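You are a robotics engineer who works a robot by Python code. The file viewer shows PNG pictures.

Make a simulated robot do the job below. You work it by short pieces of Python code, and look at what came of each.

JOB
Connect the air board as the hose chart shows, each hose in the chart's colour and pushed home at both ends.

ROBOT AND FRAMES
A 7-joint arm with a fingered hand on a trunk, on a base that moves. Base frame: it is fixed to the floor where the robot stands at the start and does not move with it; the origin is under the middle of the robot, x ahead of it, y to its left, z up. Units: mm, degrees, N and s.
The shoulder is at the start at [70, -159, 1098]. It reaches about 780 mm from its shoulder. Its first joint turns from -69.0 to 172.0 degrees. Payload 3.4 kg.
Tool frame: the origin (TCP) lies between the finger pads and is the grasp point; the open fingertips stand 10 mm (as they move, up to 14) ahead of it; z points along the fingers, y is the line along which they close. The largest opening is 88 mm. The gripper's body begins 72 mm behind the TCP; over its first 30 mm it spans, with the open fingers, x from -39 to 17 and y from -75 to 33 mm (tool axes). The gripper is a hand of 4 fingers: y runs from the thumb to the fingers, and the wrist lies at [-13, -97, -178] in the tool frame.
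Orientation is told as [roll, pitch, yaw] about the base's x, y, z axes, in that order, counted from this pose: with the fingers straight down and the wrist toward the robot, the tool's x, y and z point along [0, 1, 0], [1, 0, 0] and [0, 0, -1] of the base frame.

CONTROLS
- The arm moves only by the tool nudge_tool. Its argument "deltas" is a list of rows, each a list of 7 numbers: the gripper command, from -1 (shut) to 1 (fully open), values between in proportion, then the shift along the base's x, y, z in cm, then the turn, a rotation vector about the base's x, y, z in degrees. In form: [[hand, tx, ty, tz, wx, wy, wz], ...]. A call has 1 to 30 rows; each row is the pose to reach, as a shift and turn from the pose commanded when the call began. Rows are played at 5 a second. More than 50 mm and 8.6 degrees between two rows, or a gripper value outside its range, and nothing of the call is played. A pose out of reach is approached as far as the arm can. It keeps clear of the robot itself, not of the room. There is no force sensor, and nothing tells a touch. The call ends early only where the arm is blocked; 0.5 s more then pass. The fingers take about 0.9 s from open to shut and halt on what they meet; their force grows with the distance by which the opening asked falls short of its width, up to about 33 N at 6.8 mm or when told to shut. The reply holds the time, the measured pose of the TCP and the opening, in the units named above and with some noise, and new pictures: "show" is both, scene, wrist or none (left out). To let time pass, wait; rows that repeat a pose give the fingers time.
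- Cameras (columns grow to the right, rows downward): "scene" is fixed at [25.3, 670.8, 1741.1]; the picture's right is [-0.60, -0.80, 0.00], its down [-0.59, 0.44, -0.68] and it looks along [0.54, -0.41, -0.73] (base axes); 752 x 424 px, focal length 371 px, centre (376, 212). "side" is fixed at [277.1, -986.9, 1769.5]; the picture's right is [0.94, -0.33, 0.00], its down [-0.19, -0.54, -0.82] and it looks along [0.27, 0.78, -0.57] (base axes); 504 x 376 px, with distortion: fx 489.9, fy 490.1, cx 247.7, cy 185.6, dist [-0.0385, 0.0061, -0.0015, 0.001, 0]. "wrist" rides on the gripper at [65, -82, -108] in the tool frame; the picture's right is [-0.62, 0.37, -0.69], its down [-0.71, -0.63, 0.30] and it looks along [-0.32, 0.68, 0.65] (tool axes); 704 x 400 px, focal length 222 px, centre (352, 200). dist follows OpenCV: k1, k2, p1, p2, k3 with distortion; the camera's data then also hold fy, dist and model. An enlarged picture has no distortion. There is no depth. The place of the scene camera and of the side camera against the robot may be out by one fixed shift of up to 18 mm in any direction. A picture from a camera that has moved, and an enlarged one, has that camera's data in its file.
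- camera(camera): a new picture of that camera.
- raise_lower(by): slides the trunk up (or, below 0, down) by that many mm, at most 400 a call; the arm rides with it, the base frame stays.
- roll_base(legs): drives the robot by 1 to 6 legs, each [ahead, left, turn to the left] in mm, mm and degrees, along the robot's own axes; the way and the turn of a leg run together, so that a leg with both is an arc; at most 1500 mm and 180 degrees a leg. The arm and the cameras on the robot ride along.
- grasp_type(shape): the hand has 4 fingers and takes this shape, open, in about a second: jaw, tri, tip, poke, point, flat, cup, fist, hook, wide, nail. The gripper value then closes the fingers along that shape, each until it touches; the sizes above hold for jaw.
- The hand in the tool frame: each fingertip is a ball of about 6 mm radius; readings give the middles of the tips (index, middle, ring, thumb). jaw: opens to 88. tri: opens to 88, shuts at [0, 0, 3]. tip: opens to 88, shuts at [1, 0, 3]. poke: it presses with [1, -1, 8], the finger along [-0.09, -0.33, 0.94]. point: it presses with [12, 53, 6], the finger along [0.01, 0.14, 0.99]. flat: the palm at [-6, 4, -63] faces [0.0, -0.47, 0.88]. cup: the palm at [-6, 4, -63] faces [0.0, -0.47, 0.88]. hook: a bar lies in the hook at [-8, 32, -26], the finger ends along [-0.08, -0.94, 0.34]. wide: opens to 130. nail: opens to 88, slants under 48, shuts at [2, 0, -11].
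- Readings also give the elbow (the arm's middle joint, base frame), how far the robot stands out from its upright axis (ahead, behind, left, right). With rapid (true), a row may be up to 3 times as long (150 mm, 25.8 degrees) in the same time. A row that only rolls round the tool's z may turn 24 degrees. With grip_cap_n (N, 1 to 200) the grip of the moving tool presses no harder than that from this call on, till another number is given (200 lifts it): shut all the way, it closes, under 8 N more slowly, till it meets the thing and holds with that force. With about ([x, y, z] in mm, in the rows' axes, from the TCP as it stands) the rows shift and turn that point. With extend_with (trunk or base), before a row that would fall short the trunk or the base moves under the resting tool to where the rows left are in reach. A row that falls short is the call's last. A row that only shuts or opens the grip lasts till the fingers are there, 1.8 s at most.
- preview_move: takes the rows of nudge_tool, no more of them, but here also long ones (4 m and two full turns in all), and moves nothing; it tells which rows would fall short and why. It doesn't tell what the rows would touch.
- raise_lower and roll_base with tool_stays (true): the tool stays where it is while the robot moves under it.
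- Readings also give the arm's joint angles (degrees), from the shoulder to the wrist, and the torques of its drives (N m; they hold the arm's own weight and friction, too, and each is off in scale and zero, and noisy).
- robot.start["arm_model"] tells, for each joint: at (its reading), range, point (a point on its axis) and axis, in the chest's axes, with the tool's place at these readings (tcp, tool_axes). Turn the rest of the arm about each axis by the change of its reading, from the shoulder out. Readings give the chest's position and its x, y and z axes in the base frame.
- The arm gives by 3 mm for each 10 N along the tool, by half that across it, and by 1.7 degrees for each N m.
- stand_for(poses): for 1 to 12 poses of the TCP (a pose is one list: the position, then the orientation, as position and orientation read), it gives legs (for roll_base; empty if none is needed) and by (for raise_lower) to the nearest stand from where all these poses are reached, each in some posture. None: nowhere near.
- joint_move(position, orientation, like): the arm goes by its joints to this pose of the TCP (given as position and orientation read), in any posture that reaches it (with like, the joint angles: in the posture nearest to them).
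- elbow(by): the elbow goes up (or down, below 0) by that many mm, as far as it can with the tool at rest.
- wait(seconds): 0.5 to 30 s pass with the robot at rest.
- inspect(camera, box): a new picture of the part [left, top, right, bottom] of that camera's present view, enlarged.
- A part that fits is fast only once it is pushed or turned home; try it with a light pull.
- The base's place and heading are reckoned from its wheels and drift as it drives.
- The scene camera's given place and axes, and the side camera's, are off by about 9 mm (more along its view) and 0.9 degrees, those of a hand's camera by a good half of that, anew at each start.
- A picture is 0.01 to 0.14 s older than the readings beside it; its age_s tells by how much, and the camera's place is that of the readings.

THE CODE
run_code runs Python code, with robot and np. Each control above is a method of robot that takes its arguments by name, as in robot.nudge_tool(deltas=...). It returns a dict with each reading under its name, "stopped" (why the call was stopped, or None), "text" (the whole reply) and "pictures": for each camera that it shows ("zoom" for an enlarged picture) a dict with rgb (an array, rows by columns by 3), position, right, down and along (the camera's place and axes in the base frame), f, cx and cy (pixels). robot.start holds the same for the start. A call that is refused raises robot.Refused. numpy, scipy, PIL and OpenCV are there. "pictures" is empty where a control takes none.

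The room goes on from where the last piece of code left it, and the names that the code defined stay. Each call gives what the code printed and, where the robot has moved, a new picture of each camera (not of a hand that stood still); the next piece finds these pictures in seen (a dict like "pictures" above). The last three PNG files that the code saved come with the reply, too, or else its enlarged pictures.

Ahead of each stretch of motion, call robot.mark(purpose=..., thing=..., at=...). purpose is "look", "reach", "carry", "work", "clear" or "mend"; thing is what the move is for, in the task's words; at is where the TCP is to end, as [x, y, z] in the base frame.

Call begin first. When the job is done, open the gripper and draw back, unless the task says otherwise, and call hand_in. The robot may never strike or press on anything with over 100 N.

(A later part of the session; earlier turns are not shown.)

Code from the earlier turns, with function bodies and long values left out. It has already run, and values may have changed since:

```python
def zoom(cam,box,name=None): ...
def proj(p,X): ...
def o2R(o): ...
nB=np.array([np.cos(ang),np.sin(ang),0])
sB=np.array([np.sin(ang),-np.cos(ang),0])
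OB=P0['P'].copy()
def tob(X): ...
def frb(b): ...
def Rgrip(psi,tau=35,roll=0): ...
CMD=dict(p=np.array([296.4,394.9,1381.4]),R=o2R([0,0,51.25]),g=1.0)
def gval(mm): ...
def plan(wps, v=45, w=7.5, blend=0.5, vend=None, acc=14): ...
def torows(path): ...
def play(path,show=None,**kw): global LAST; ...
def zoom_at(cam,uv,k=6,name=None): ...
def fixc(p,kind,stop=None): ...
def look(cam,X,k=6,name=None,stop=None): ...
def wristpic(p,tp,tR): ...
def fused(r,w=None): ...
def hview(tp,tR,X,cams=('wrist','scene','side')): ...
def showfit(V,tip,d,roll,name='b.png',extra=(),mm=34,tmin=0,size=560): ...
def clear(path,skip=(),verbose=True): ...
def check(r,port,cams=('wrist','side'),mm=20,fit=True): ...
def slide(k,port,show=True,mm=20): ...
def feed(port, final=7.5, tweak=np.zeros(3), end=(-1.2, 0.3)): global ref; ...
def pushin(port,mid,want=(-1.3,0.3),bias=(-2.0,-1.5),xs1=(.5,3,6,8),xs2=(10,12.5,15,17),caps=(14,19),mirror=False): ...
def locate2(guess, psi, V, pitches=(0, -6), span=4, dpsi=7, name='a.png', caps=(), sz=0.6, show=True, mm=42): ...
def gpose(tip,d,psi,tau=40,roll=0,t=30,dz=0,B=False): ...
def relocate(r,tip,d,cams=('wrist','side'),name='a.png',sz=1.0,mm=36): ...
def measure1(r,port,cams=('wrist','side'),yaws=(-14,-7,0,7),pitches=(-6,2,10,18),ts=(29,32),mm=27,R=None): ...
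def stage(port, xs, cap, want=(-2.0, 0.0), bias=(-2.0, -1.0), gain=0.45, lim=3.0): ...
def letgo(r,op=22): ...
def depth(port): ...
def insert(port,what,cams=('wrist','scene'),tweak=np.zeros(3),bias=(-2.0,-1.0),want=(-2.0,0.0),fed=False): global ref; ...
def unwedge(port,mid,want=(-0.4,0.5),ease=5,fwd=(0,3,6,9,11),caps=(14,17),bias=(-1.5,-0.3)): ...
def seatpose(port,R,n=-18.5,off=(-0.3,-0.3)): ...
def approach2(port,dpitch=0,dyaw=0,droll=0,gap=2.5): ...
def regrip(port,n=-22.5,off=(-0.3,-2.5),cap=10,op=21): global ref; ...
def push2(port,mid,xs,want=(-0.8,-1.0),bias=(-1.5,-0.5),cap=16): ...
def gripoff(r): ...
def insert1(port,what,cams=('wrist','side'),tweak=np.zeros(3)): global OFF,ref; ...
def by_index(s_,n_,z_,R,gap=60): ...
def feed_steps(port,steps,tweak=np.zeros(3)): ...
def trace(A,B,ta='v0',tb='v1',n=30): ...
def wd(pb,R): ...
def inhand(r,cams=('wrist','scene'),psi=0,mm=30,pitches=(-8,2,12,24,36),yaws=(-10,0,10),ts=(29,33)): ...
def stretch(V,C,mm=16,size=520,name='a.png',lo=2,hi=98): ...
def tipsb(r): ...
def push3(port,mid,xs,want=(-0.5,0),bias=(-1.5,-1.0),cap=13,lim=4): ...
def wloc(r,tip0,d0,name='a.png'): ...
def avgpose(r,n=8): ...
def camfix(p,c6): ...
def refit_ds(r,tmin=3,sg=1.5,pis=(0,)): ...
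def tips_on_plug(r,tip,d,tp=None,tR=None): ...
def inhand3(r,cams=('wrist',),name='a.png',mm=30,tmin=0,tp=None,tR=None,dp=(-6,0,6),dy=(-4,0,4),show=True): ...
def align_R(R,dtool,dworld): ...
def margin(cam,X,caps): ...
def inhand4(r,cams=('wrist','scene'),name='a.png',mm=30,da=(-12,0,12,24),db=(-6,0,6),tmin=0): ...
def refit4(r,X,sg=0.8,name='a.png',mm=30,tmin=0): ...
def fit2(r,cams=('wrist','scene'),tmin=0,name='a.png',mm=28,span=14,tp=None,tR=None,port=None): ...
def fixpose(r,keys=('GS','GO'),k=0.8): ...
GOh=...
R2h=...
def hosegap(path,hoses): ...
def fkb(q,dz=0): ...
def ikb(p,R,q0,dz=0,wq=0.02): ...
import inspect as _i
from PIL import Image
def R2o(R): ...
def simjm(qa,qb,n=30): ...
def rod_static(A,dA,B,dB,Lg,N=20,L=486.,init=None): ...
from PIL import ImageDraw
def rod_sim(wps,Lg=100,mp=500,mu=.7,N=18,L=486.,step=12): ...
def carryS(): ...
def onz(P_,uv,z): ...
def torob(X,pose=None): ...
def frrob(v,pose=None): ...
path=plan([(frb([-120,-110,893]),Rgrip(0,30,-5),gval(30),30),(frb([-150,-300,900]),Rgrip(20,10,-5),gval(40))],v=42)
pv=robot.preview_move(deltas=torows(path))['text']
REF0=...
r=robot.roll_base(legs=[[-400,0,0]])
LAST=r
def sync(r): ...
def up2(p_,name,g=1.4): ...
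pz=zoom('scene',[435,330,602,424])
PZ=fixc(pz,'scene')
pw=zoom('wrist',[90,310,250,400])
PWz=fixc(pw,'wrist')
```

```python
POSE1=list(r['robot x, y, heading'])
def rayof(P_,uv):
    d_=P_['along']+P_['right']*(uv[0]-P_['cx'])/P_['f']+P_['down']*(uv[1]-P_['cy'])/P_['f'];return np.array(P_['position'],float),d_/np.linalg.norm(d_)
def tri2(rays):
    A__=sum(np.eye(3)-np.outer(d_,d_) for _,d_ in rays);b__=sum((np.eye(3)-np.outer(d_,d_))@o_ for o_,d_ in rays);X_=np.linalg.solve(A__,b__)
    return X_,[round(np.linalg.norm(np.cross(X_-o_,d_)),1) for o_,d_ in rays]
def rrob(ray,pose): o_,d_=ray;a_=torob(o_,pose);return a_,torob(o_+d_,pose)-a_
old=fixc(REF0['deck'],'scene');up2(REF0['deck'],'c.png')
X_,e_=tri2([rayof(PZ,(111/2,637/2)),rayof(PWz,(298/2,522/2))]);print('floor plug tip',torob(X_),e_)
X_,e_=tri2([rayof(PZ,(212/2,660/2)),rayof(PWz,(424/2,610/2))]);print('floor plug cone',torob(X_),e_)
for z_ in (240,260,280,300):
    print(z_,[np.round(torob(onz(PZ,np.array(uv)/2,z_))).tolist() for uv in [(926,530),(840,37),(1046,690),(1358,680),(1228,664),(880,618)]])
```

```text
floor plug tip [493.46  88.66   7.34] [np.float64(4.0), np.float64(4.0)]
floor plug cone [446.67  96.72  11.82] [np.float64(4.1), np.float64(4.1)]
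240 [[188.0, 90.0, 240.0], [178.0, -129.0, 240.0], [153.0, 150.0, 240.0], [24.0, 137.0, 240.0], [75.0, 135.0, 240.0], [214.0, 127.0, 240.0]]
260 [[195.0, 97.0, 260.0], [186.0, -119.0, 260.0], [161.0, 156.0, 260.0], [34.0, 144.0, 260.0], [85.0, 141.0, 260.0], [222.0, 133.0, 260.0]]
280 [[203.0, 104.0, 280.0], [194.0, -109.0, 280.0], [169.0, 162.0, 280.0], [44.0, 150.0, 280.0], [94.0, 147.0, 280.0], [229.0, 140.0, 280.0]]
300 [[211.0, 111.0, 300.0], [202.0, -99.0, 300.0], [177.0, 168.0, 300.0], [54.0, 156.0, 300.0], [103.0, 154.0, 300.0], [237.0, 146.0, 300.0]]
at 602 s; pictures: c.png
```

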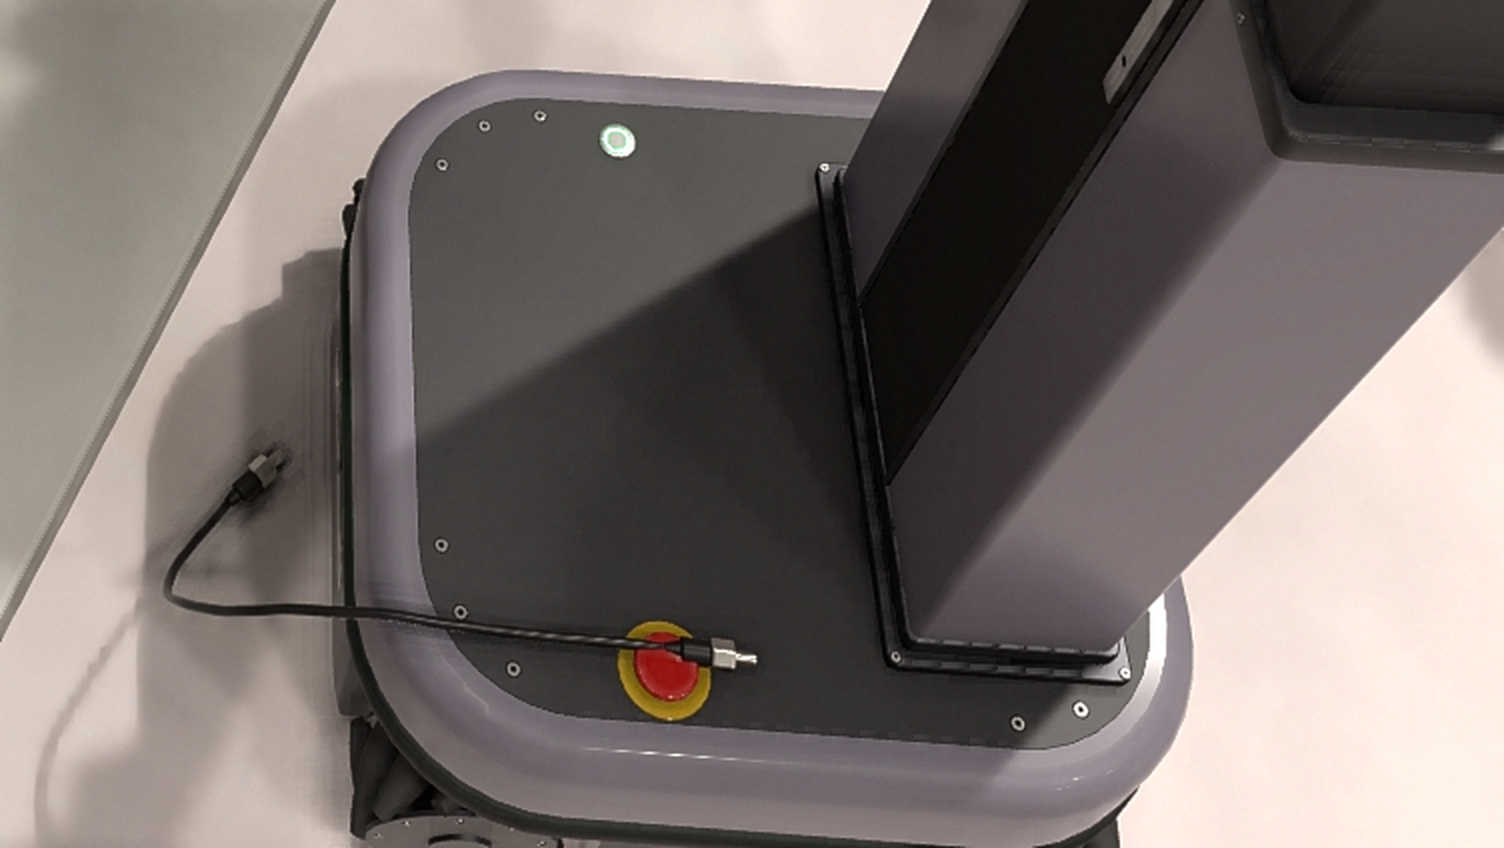

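```python
PSR=POSE1[2]-np.degrees(np.arctan2(nB[1],nB[0]));print(PSR)
Rh=Rgrip(PSR,-15,0);ph=frrob([350,110,938],POSE1)
path=plan([(ph,Rh,gval(50))],v=40);pv=robot.preview_move(deltas=torows(path))['text'];print(pv[:80])
def trunk(by,**kw):
    global LAST
    z0=LAST['chest position'][2];r=robot.raise_lower(by=by,**kw);LAST=r
    if r['stopped']: print('STOPPED',r['text'])
    sync(r);print('t',r['clock'],'tcp rob',torob(r['position']),'chest',r['chest position'][2],r['trunk travel left (down, up)'],'gap',r['finger_gap']);return r
if pv.startswith('every row'):
    robot.mark(purpose='mend',thing='black hose, fallen off the table',at=frrob([325,110,140],POSE1).tolist())
    r=play(path);print('elbow',tob(r['elbow']),r['stands out'])
    if tob(r['elbow'])[1]<-540: r=trunk(-400)
```

```text
24.862606595607254
every row is in reach
fingertips at the last pose, as now bent (base frame): [[1
t 604.2 tcp [ -64.2  -752.42  935.9 ] err [ 0.19  3.28 -2.1 ] [0.06 0.08 0.1 ] gap 48.7 q [101 -14  68  77 117 107 -10] elbow [ 101. -693. 1210.] chest z 1168.1
elbow [ 101.33 -693.18 1210.  ] [467.0, 256.0, 261.0, 251.0]
t 609.4 tcp rob [350.49 106.53 536.7 ] chest 767.9 [-389.0, 451.0] gap 48.7
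at 609 s; pictures: scene, wrist, side
```

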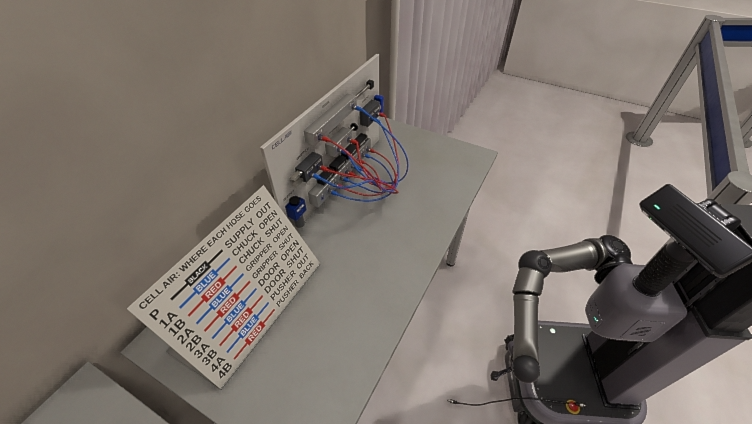

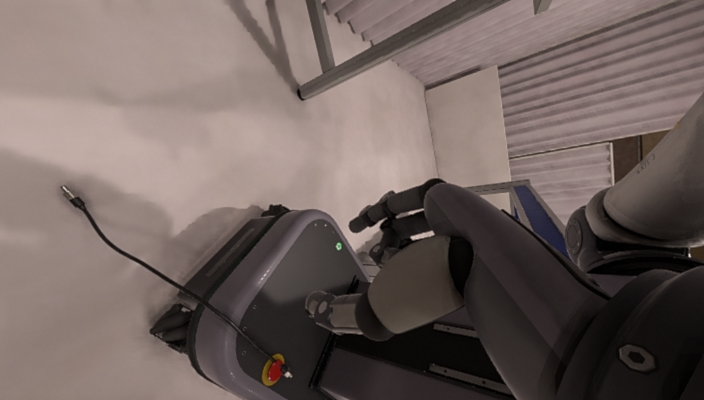

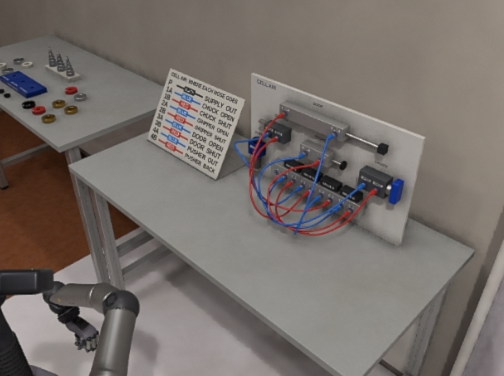

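```python
w1=zoom('wrist',[20,170,424,400]);W1=fixc(w1,'wrist');up2(w1,'a.png',1.8)
r=trunk(-240)
w2=robot.camera(camera='wrist')['pictures']['wrist'];W2=fixc(w2,'wrist');up2(w2,'b.png',1.8)
```

```text
t 616.3 tcp rob [350.82 106.92 297.9 ] chest 529.1 [-149.0, 691.0] gap 48.7
at 616 s; pictures: scene, wrist, side, a.png, b.png
```

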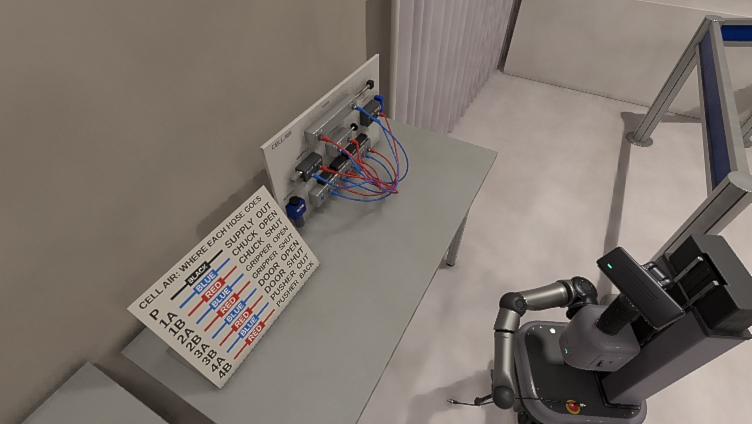

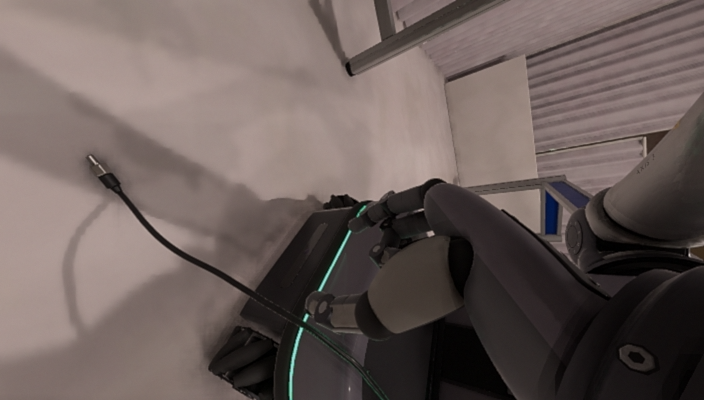

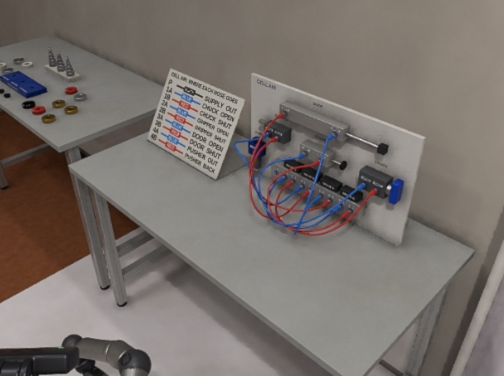

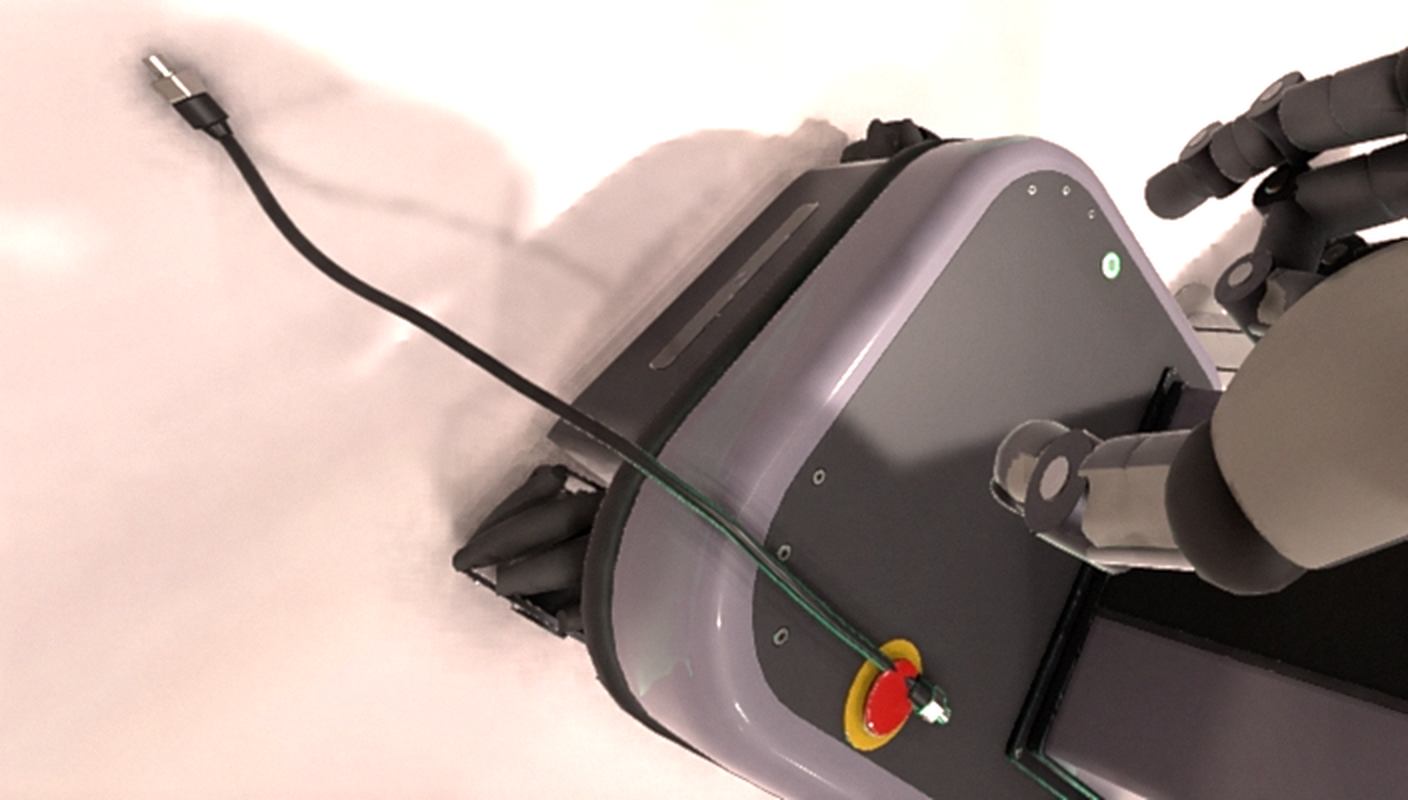

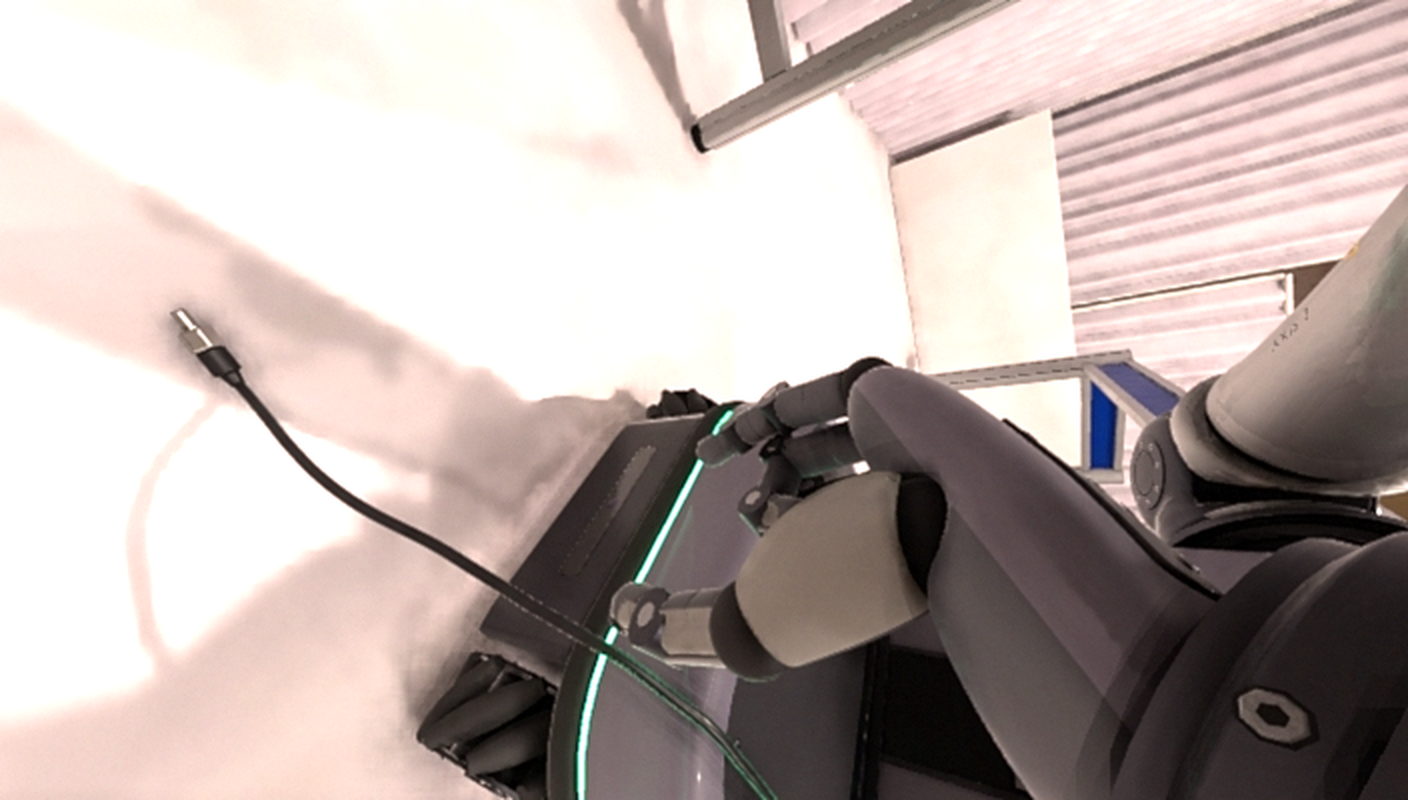

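```python
T1=np.array([(228,137),(262,193),(290,232),(325,265),(370,293),(420,320),(480,358),(550,402),(630,452),(715,515),(780,573),(835,625),(888,666)])/2
T2=np.array([(240,385),(272,425),(305,464),(345,495),(390,522),(440,549),(500,586),(560,624),(615,657),(670,695),(720,737),(768,795)])/2
TS=np.array([(210,660),(280,670),(370,679),(440,668),(500,655),(600,638),(700,623),(780,616),(860,617),(940,628),(1040,640),(1140,653),(1225,664)])/2
def dpoly(u,T):
    a_,b_=T[:-1],T[1:];v=b_-a_;t_=np.clip(((u-a_)*v).sum(1)/(v*v).sum(1),0,1);return np.linalg.norm(a_+t_[:,None]*v-u,axis=1).min()
HC=[]
for u in T2:
    o_,d_=rayof(W2,u);ks=np.arange(150,480,1.);e1=[dpoly(proj(W1,o_+k*d_),T1) for k in ks];e2=[dpoly(proj(PZ,o_+k*d_),TS) for k in ks]
    X1=o_+ks[np.argmin(e1)]*d_;X2=o_+ks[np.argmin(e2)]*d_;HC.append(X1);print(np.round(torob(X1)),round(min(e1),1),'| scene',np.round(torob(X2)),round(min(e2),1))
print('deck plug tip',[ (torob(x[0]),x[1]) for x in [tri2([rayof(W1,(944/2,720/2)),rayof(PZ,(1358/2,680/2))]),tri2([rayof(W1,(820/2,477/2)),rayof(PZ,(926/2,530/2))]),tri2([rayof(W1,(148/2,58/2)),rayof(PZ,(111/2,637/2))]),tri2([rayof(W1,(148/2,58/2)),rayof(W2,(176/2,312/2))])]])
print(torob(W2['position']))
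```

```text
[441.  95.  12.] 1.2 | scene [442. 104.  50.] 0.0
[417. 110.  54.] 0.0 | scene [421. 118.  91.] 0.0
[396. 120.  83.] 0.0 | scene [403. 129. 126.] 0.0
[380. 127. 118.] 0.0 | scene [390. 135. 160.] 0.0
[362. 128. 139.] 0.1 | scene [376. 137. 179.] 0.0
[343. 127. 158.] 0.0 | scene [360. 137. 196.] 0.0
[319. 129. 182.] 0.0 | scene [343. 139. 221.] 0.0
[292. 129. 202.] 0.1 | scene [329. 142. 246.] 0.0
[272. 130. 225.] 0.0 | scene [312. 142. 261.] 0.1
[247. 132. 244.] 0.0 | scene [151. 107. 175.] 0.0
[215. 134. 257.] 0.1 | scene [180. 127. 237.] 0.0
[155. 139. 260.] 0.1 | scene [107. 132. 240.] 0.0
deck plug tip [(array([ 34.02, 144.8 , 263.12]), [np.float64(1.5), np.float64(1.5)]), (array([195.9 ,  98.35, 266.81]), [np.float64(0.7), np.float64(0.7)]), (array([489.87,  83.47,  -6.48]), [np.float64(4.5), np.float64(4.5)]), (array([485.44,  92.68,  27.86]), [np.float64(0.4), np.float64(0.4)])]
[446.44 182.28 384.62]
at 616 s; pictures: none, as the robot has not moved
```

```python
for Hp,tau_ in (([312,129,187],-15),([322,129,179],-15),([322,129,179],-22),([335,128,166],-15)):
    Rh=Rgrip(PSR,tau_,0);pg=frrob(Hp)+18*Rh[:,2]
    path=plan([(pg-55*Rh[:,2],Rh,gval(50)),(pg,Rh,gval(50),18)],v=28);print(Hp,tau_,torob(pg),len(path),robot.preview_move(deltas=torows(path))['text'])
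```

```text
[312, 129, 187] -15 [307.34 129.02 169.61] 9 every row is in reach
fingertips at the last pose, as now bent (base frame): [[116.0, -7.0, 166.0], [92.0, 18.0, 209.0], [82.0, 11.0, 218.0], [67.0, 33.0, 166.0]]
[322, 129, 179] -15 [317.34 129.02 161.61] 9 every row is in reach
fingertips at the last pose, as now bent (base frame): [[122.0, 1.0, 158.0], [98.0, 26.0, 201.0], [88.0, 18.0, 210.0], [73.0, 41.0, 158.0]]
[322, 129, 179] -22 [315.26 129.02 162.31] 9 every row is in reach
fingertips at the last pose, as now bent (base frame): [[120.0, -1.0, 158.0], [100.0, 28.0, 201.0], [91.0, 21.0, 212.0], [72.0, 39.0, 159.0]]
[335, 128, 166] -15 [330.34 128.02 148.61] 9 every row is in reach
fingertips at the last pose, as now bent (base frame): [[131.0, 10.0, 145.0], [107.0, 35.0, 188.0], [97.0, 28.0, 197.0], [82.0, 50.0, 145.0]]
at 620 s; pictures: scene, wrist, side
```

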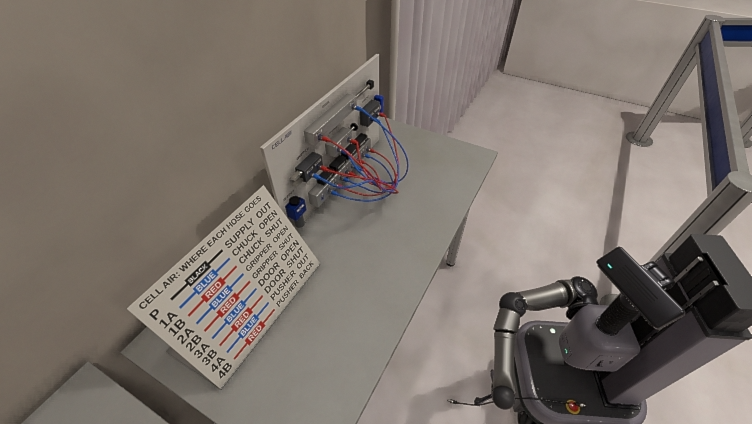

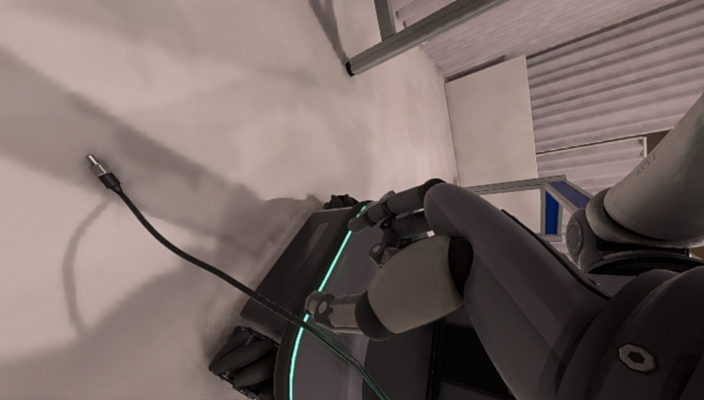

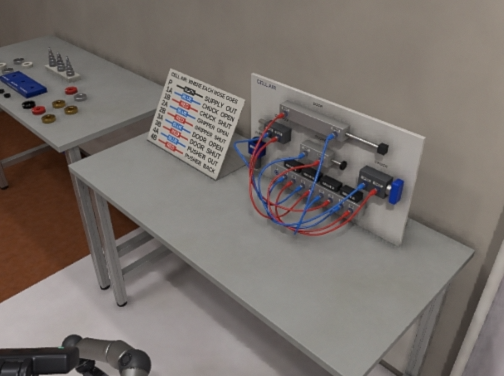

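```python
Rh=Rgrip(PSR,-18,0);pg=frrob([312,129,187])+18*Rh[:,2]
path=plan([(pg-55*Rh[:,2],Rh,gval(50)),(pg,Rh,gval(50),18)],v=28);r=play(path);print(torob(r['position']))
w3=robot.camera(camera='wrist')['pictures']['wrist'];W3=fixc(w3,'wrist')
im=Image.fromarray(np.clip(w3['rgb'].astype(float)*2.2,0,255).astype(np.uint8)).resize((1408,800),Image.LANCZOS);dr=ImageDraw.Draw(im)
for X_ in HC:
    u=2*proj(W3,X_);dr.ellipse([u[0]-3,u[1]-3,u[0]+3,u[1]+3],outline=(255,0,0))
im.save('a.png')
```

```text
t 624.9 tcp [ -67.94 -802.5   168.2 ] err [-1.58 -0.41 -1.68] [-0.33 -0.25 -0.  ] gap 48.7 q [ 84 -24  57  65 112  98 -10] elbow [  73. -732.  485.] chest z 529.1
[306.73 130.63 168.2 ]
at 625 s; pictures: scene, wrist, side, a.png
```

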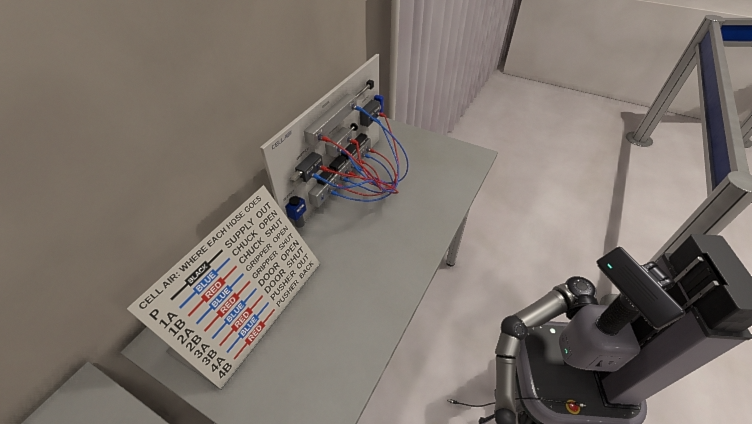

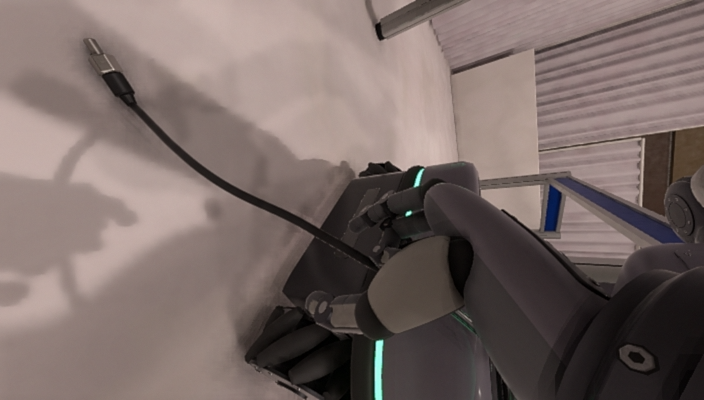

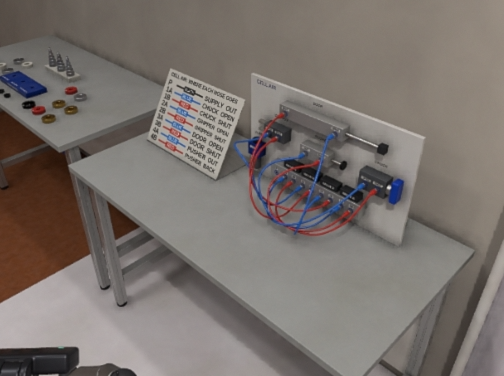

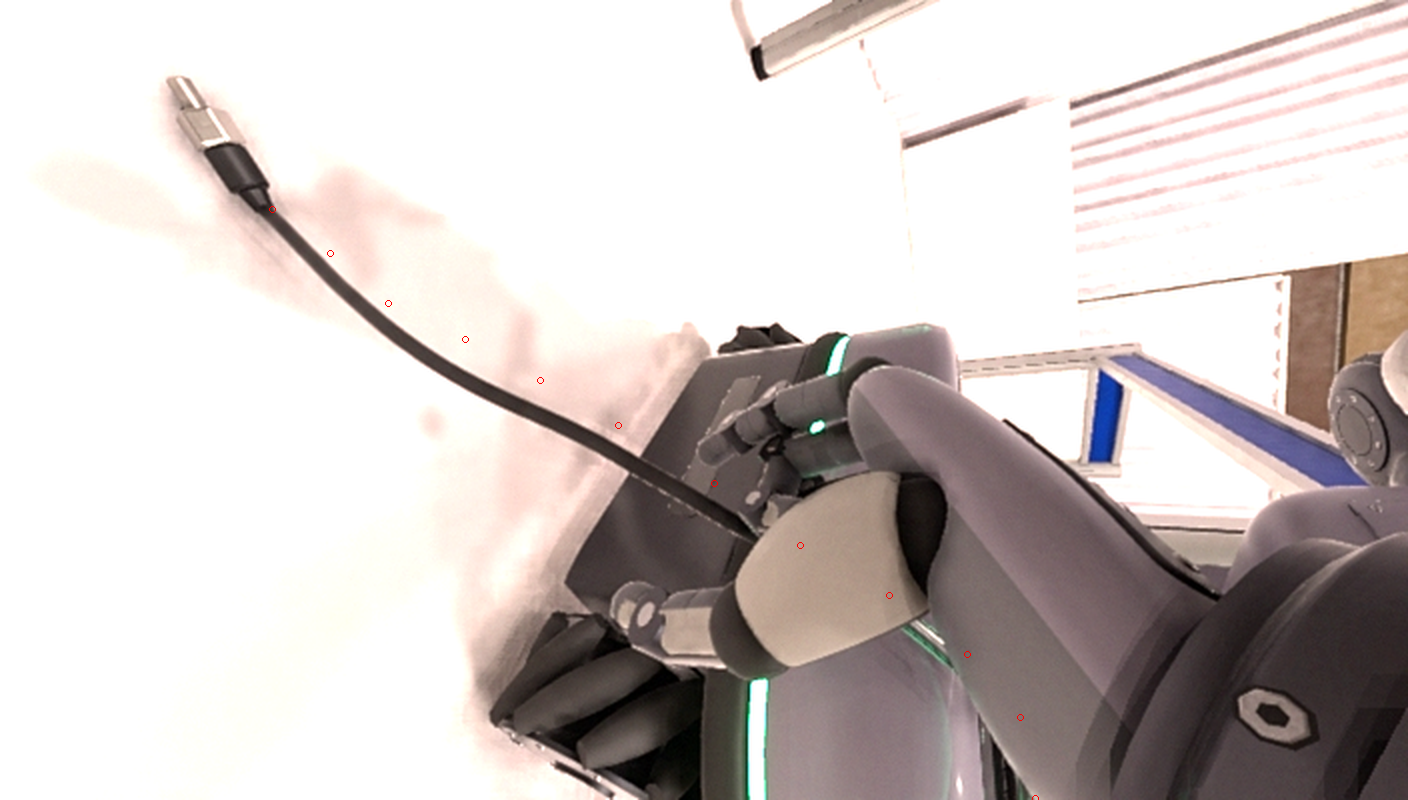

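```python
T3=np.array([(272,212),(330,272),(390,330),(460,378),(530,410),(600,446),(660,481),(715,513),(750,535)])/2
tp_=np.array(r['position']);tR_=o2R(r['orientation'])
for u in [(620,457),(660,481),(690,498),(715,513),(750,535),(780,553)]:
    o_,d_=rayof(W3,np.array(u)/2);o2=tR_.T@(o_-tp_);d2=tR_.T@d_;print(u,'x=0:',np.round(o2-d2*o2[0]/d2[0],1),' y=0:',np.round(o2-d2*o2[1]/d2[1],1))
for u in T3:
    o_,d_=rayof(W3,u);ks=np.arange(100,380,1.);e1=[dpoly(proj(W2,o_+k*d_),T2) for k in ks];X1=o_+ks[np.argmin(e1)]*d_;print(np.round(torob(X1)),np.round(tR_.T@(X1-tp_)))
pz=zoom('scene',[435,340,585,424]);up2(pz,'a.png',1.7)
pw=zoom('wrist',[270,180,470,330]);up2(pw,'b.png',2.5)
```

```text
(620, 457) x=0: [ 0.  51.8 84.2]  y=0: [28.7  0.   5.2]
(660, 481) x=0: [ 0.  21.2 29.4]  y=0: [15.5  0.  -1.1]
(690, 498) x=0: [0.  6.8 3.2]  y=0: [ 5.9  0.  -6.2]
(715, 513) x=0: [  0.   -2.5 -13.5]  y=0: [ -2.4   0.  -10.1]
(750, 535) x=0: [  0.  -12.9 -31.5]  y=0: [-14.5   0.  -15.3]
(780, 553) x=0: [  0.  -19.5 -43.3]  y=0: [-24.6   0.  -20.1]
[441.  94.   8.] [178.  35. 111.]
[412. 107.  38.] [141.  22.  91.]
[387. 115.  62.] [109.  14.  76.]
[363. 119.  86.] [79. 11. 60.]
[347. 121. 115.] [55.  9. 38.]
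[329. 122. 138.] [31.  8. 22.]
[313. 123. 156.] [10.  8. 10.]
[299. 124. 172.] [-9.  6. -2.]
[289. 125. 183.] [-21.   6.  -8.]
at 625 s; pictures: a.png, b.png
```

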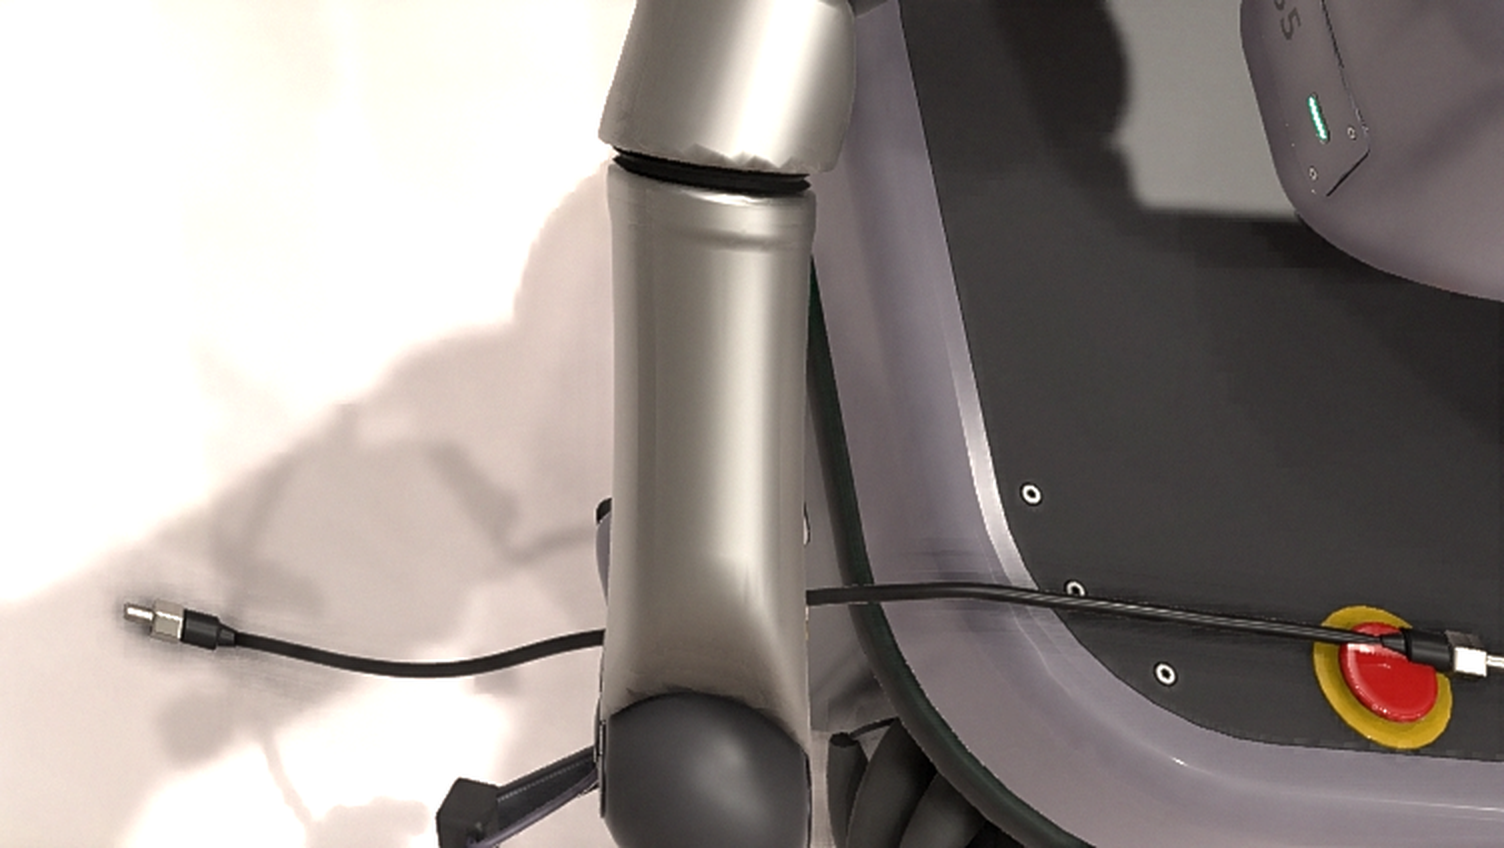

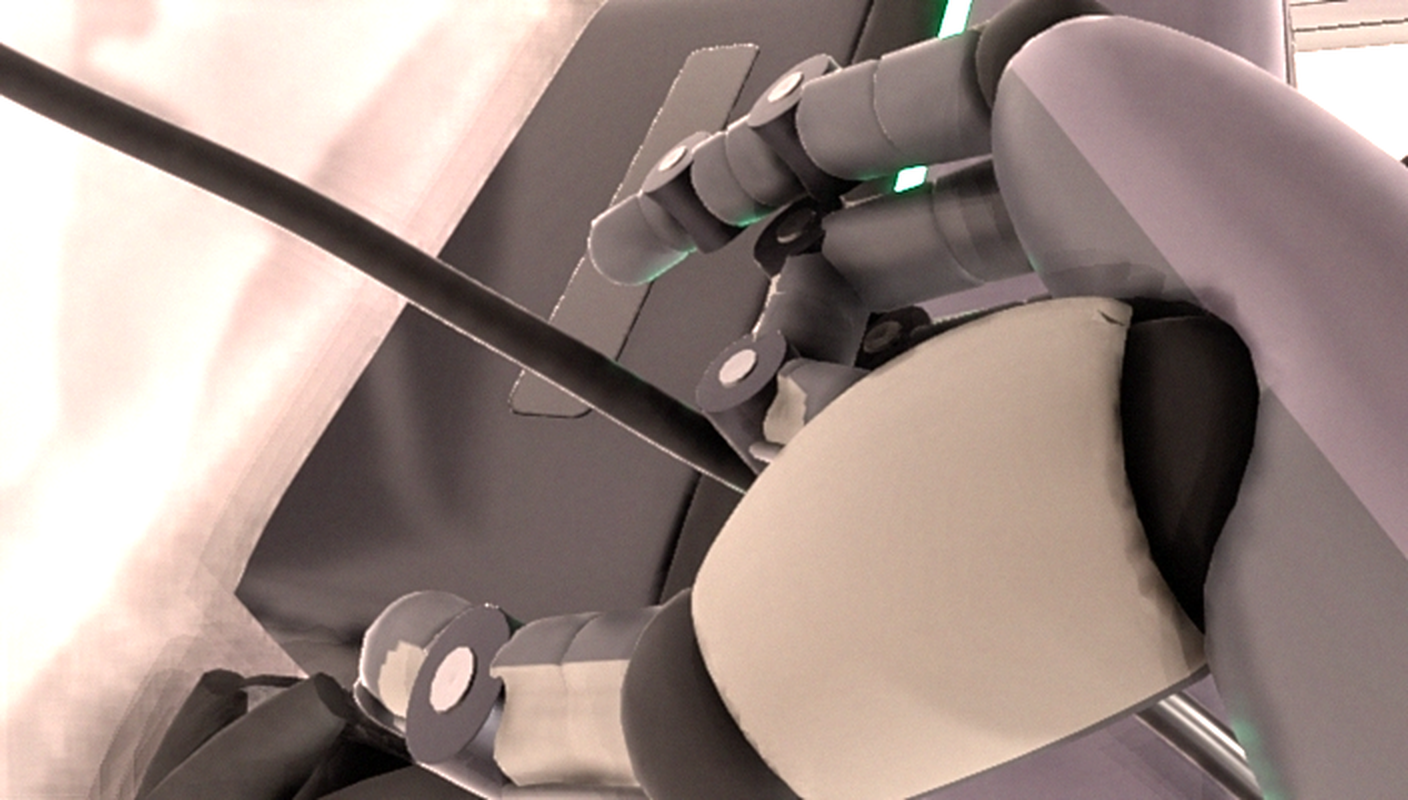

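```python
from scipy.ndimage import map_coordinates
def angw(u,v,k=6):
    p_=fixc(zoom_at('wrist',np.array(u,float),k),'wrist');o_,d_=rayof(W3,u);_,d2=rayof(W3,v);c_=proj(p_,o_+100*d_);t_=proj(p_,o_+100*d2)-c_;t_/=np.linalg.norm(t_);n_=np.array([-t_[1],t_[0]])
    g_=p_['rgb'].astype(float).mean(2);ss=np.arange(-55,55.01,.25);pr=np.mean([map_coordinates(g_,[(c_[1]+a*t_[1]+ss*n_[1]-.5),(c_[0]+a*t_[0]+ss*n_[0]-.5)],order=1) for a in range(-8,9,2)],0)
    gr=np.gradient(np.convolve(pr,np.ones(5)/5,'same'));gr[:12]=0;gr[-12:]=0;i1=np.argmin(gr[:len(ss)//2]);i2=len(ss)//2+np.argmax(gr[len(ss)//2:])
    e=[rayof(p_,c_+ss[i]*n_)[1] for i in (i1,i2)];tt=rayof(p_,c_+ss[i1]*n_+t_)[1];nn=np.cross(e[0],tt);nn/=np.linalg.norm(nn);a=abs(np.arcsin(nn@e[1]));return a,o_,(e[0]+e[1])/np.linalg.norm(e[0]+e[1])
tg=frrob([0.72,0,-0.69])-frrob([0,0,0])
for i in range(0,8):
    u=T3[i]*.7+T3[i+1]*.3;a,o_,d_=angw(u,T3[i+1]);sn=np.linalg.norm(np.cross(d_,tg));print(i,u,'ang %.4f'%a,[np.round(torob(o_+d_*D/a)).tolist() for D in (5,5.5,6)],np.round(tR_.T@(o_+d_*5.5/a-tp_)))
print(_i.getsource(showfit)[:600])
```

```text
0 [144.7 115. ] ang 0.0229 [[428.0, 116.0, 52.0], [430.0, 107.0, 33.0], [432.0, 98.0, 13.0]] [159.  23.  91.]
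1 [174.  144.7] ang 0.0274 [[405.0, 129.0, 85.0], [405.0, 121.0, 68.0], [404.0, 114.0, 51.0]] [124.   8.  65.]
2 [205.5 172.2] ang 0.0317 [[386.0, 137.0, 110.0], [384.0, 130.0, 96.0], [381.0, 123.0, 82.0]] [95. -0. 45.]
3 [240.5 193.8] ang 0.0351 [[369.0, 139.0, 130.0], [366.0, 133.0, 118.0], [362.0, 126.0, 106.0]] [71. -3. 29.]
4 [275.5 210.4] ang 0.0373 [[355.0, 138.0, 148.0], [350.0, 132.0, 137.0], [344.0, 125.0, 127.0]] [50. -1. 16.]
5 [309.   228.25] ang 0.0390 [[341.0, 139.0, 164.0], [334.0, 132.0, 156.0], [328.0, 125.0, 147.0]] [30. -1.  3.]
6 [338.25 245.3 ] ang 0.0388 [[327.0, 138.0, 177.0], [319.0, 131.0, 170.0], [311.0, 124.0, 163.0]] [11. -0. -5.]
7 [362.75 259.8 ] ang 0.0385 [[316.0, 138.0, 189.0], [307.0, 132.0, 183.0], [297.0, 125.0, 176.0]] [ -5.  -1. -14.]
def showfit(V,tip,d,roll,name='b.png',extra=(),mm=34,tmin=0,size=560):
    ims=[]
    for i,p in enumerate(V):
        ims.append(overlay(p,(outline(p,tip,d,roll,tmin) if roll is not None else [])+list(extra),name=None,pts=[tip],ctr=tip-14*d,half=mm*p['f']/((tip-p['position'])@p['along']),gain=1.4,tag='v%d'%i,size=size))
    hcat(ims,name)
at 625 s; pictures: 2638_zoom.png, 2639_zoom.png, 2640_zoom.png
```

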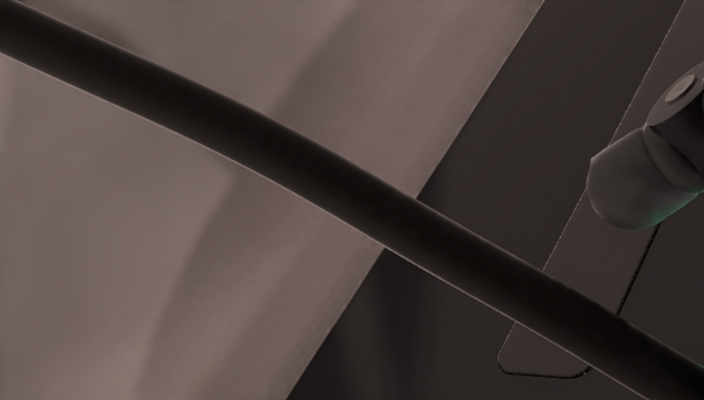

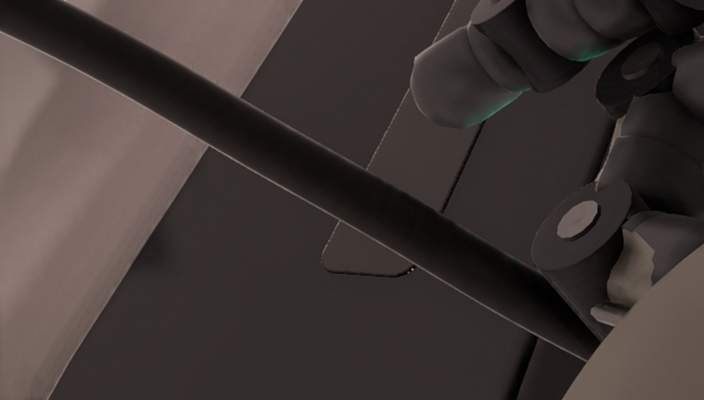

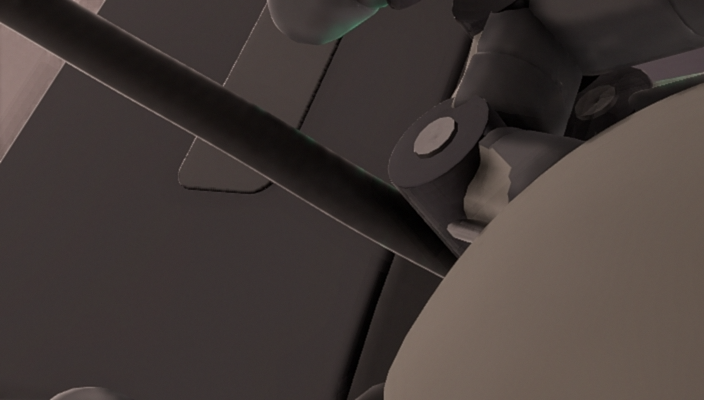

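```python
pg=frrob([304,123.5,167])+15.5*Rh[:,2]+frrob([1,-1,1.5])-frrob([0,0,0])
path=plan([(pg,Rh,gval(40))],v=10);pv=robot.preview_move(deltas=torows(path))['text'];print(torob(pg),pv[:40])
if pv.startswith('every row'):
    r=play(path);w4=robot.camera(camera='wrist')['pictures']['wrist'];W3=fixc(w4,'wrist');up2(w4,'a.png',2.2)
    pw=zoom('wrist',[270,180,470,330]);up2(pw,'b.png',2.5)
```

```text
[300.21 122.52 153.76] every row is in reach
fingertips at the 
t 626.1 tcp [ -57.49 -805.73  152.  ] err [ 0.34 -0.76 -1.76] [-0.41 -0.18 -0.  ] gap 39.8 q [ 82 -23  55  67 111  96 -10] elbow [  74. -728.  480.] chest z 529.1
at 626 s; pictures: scene, wrist, side, a.png, b.png
```

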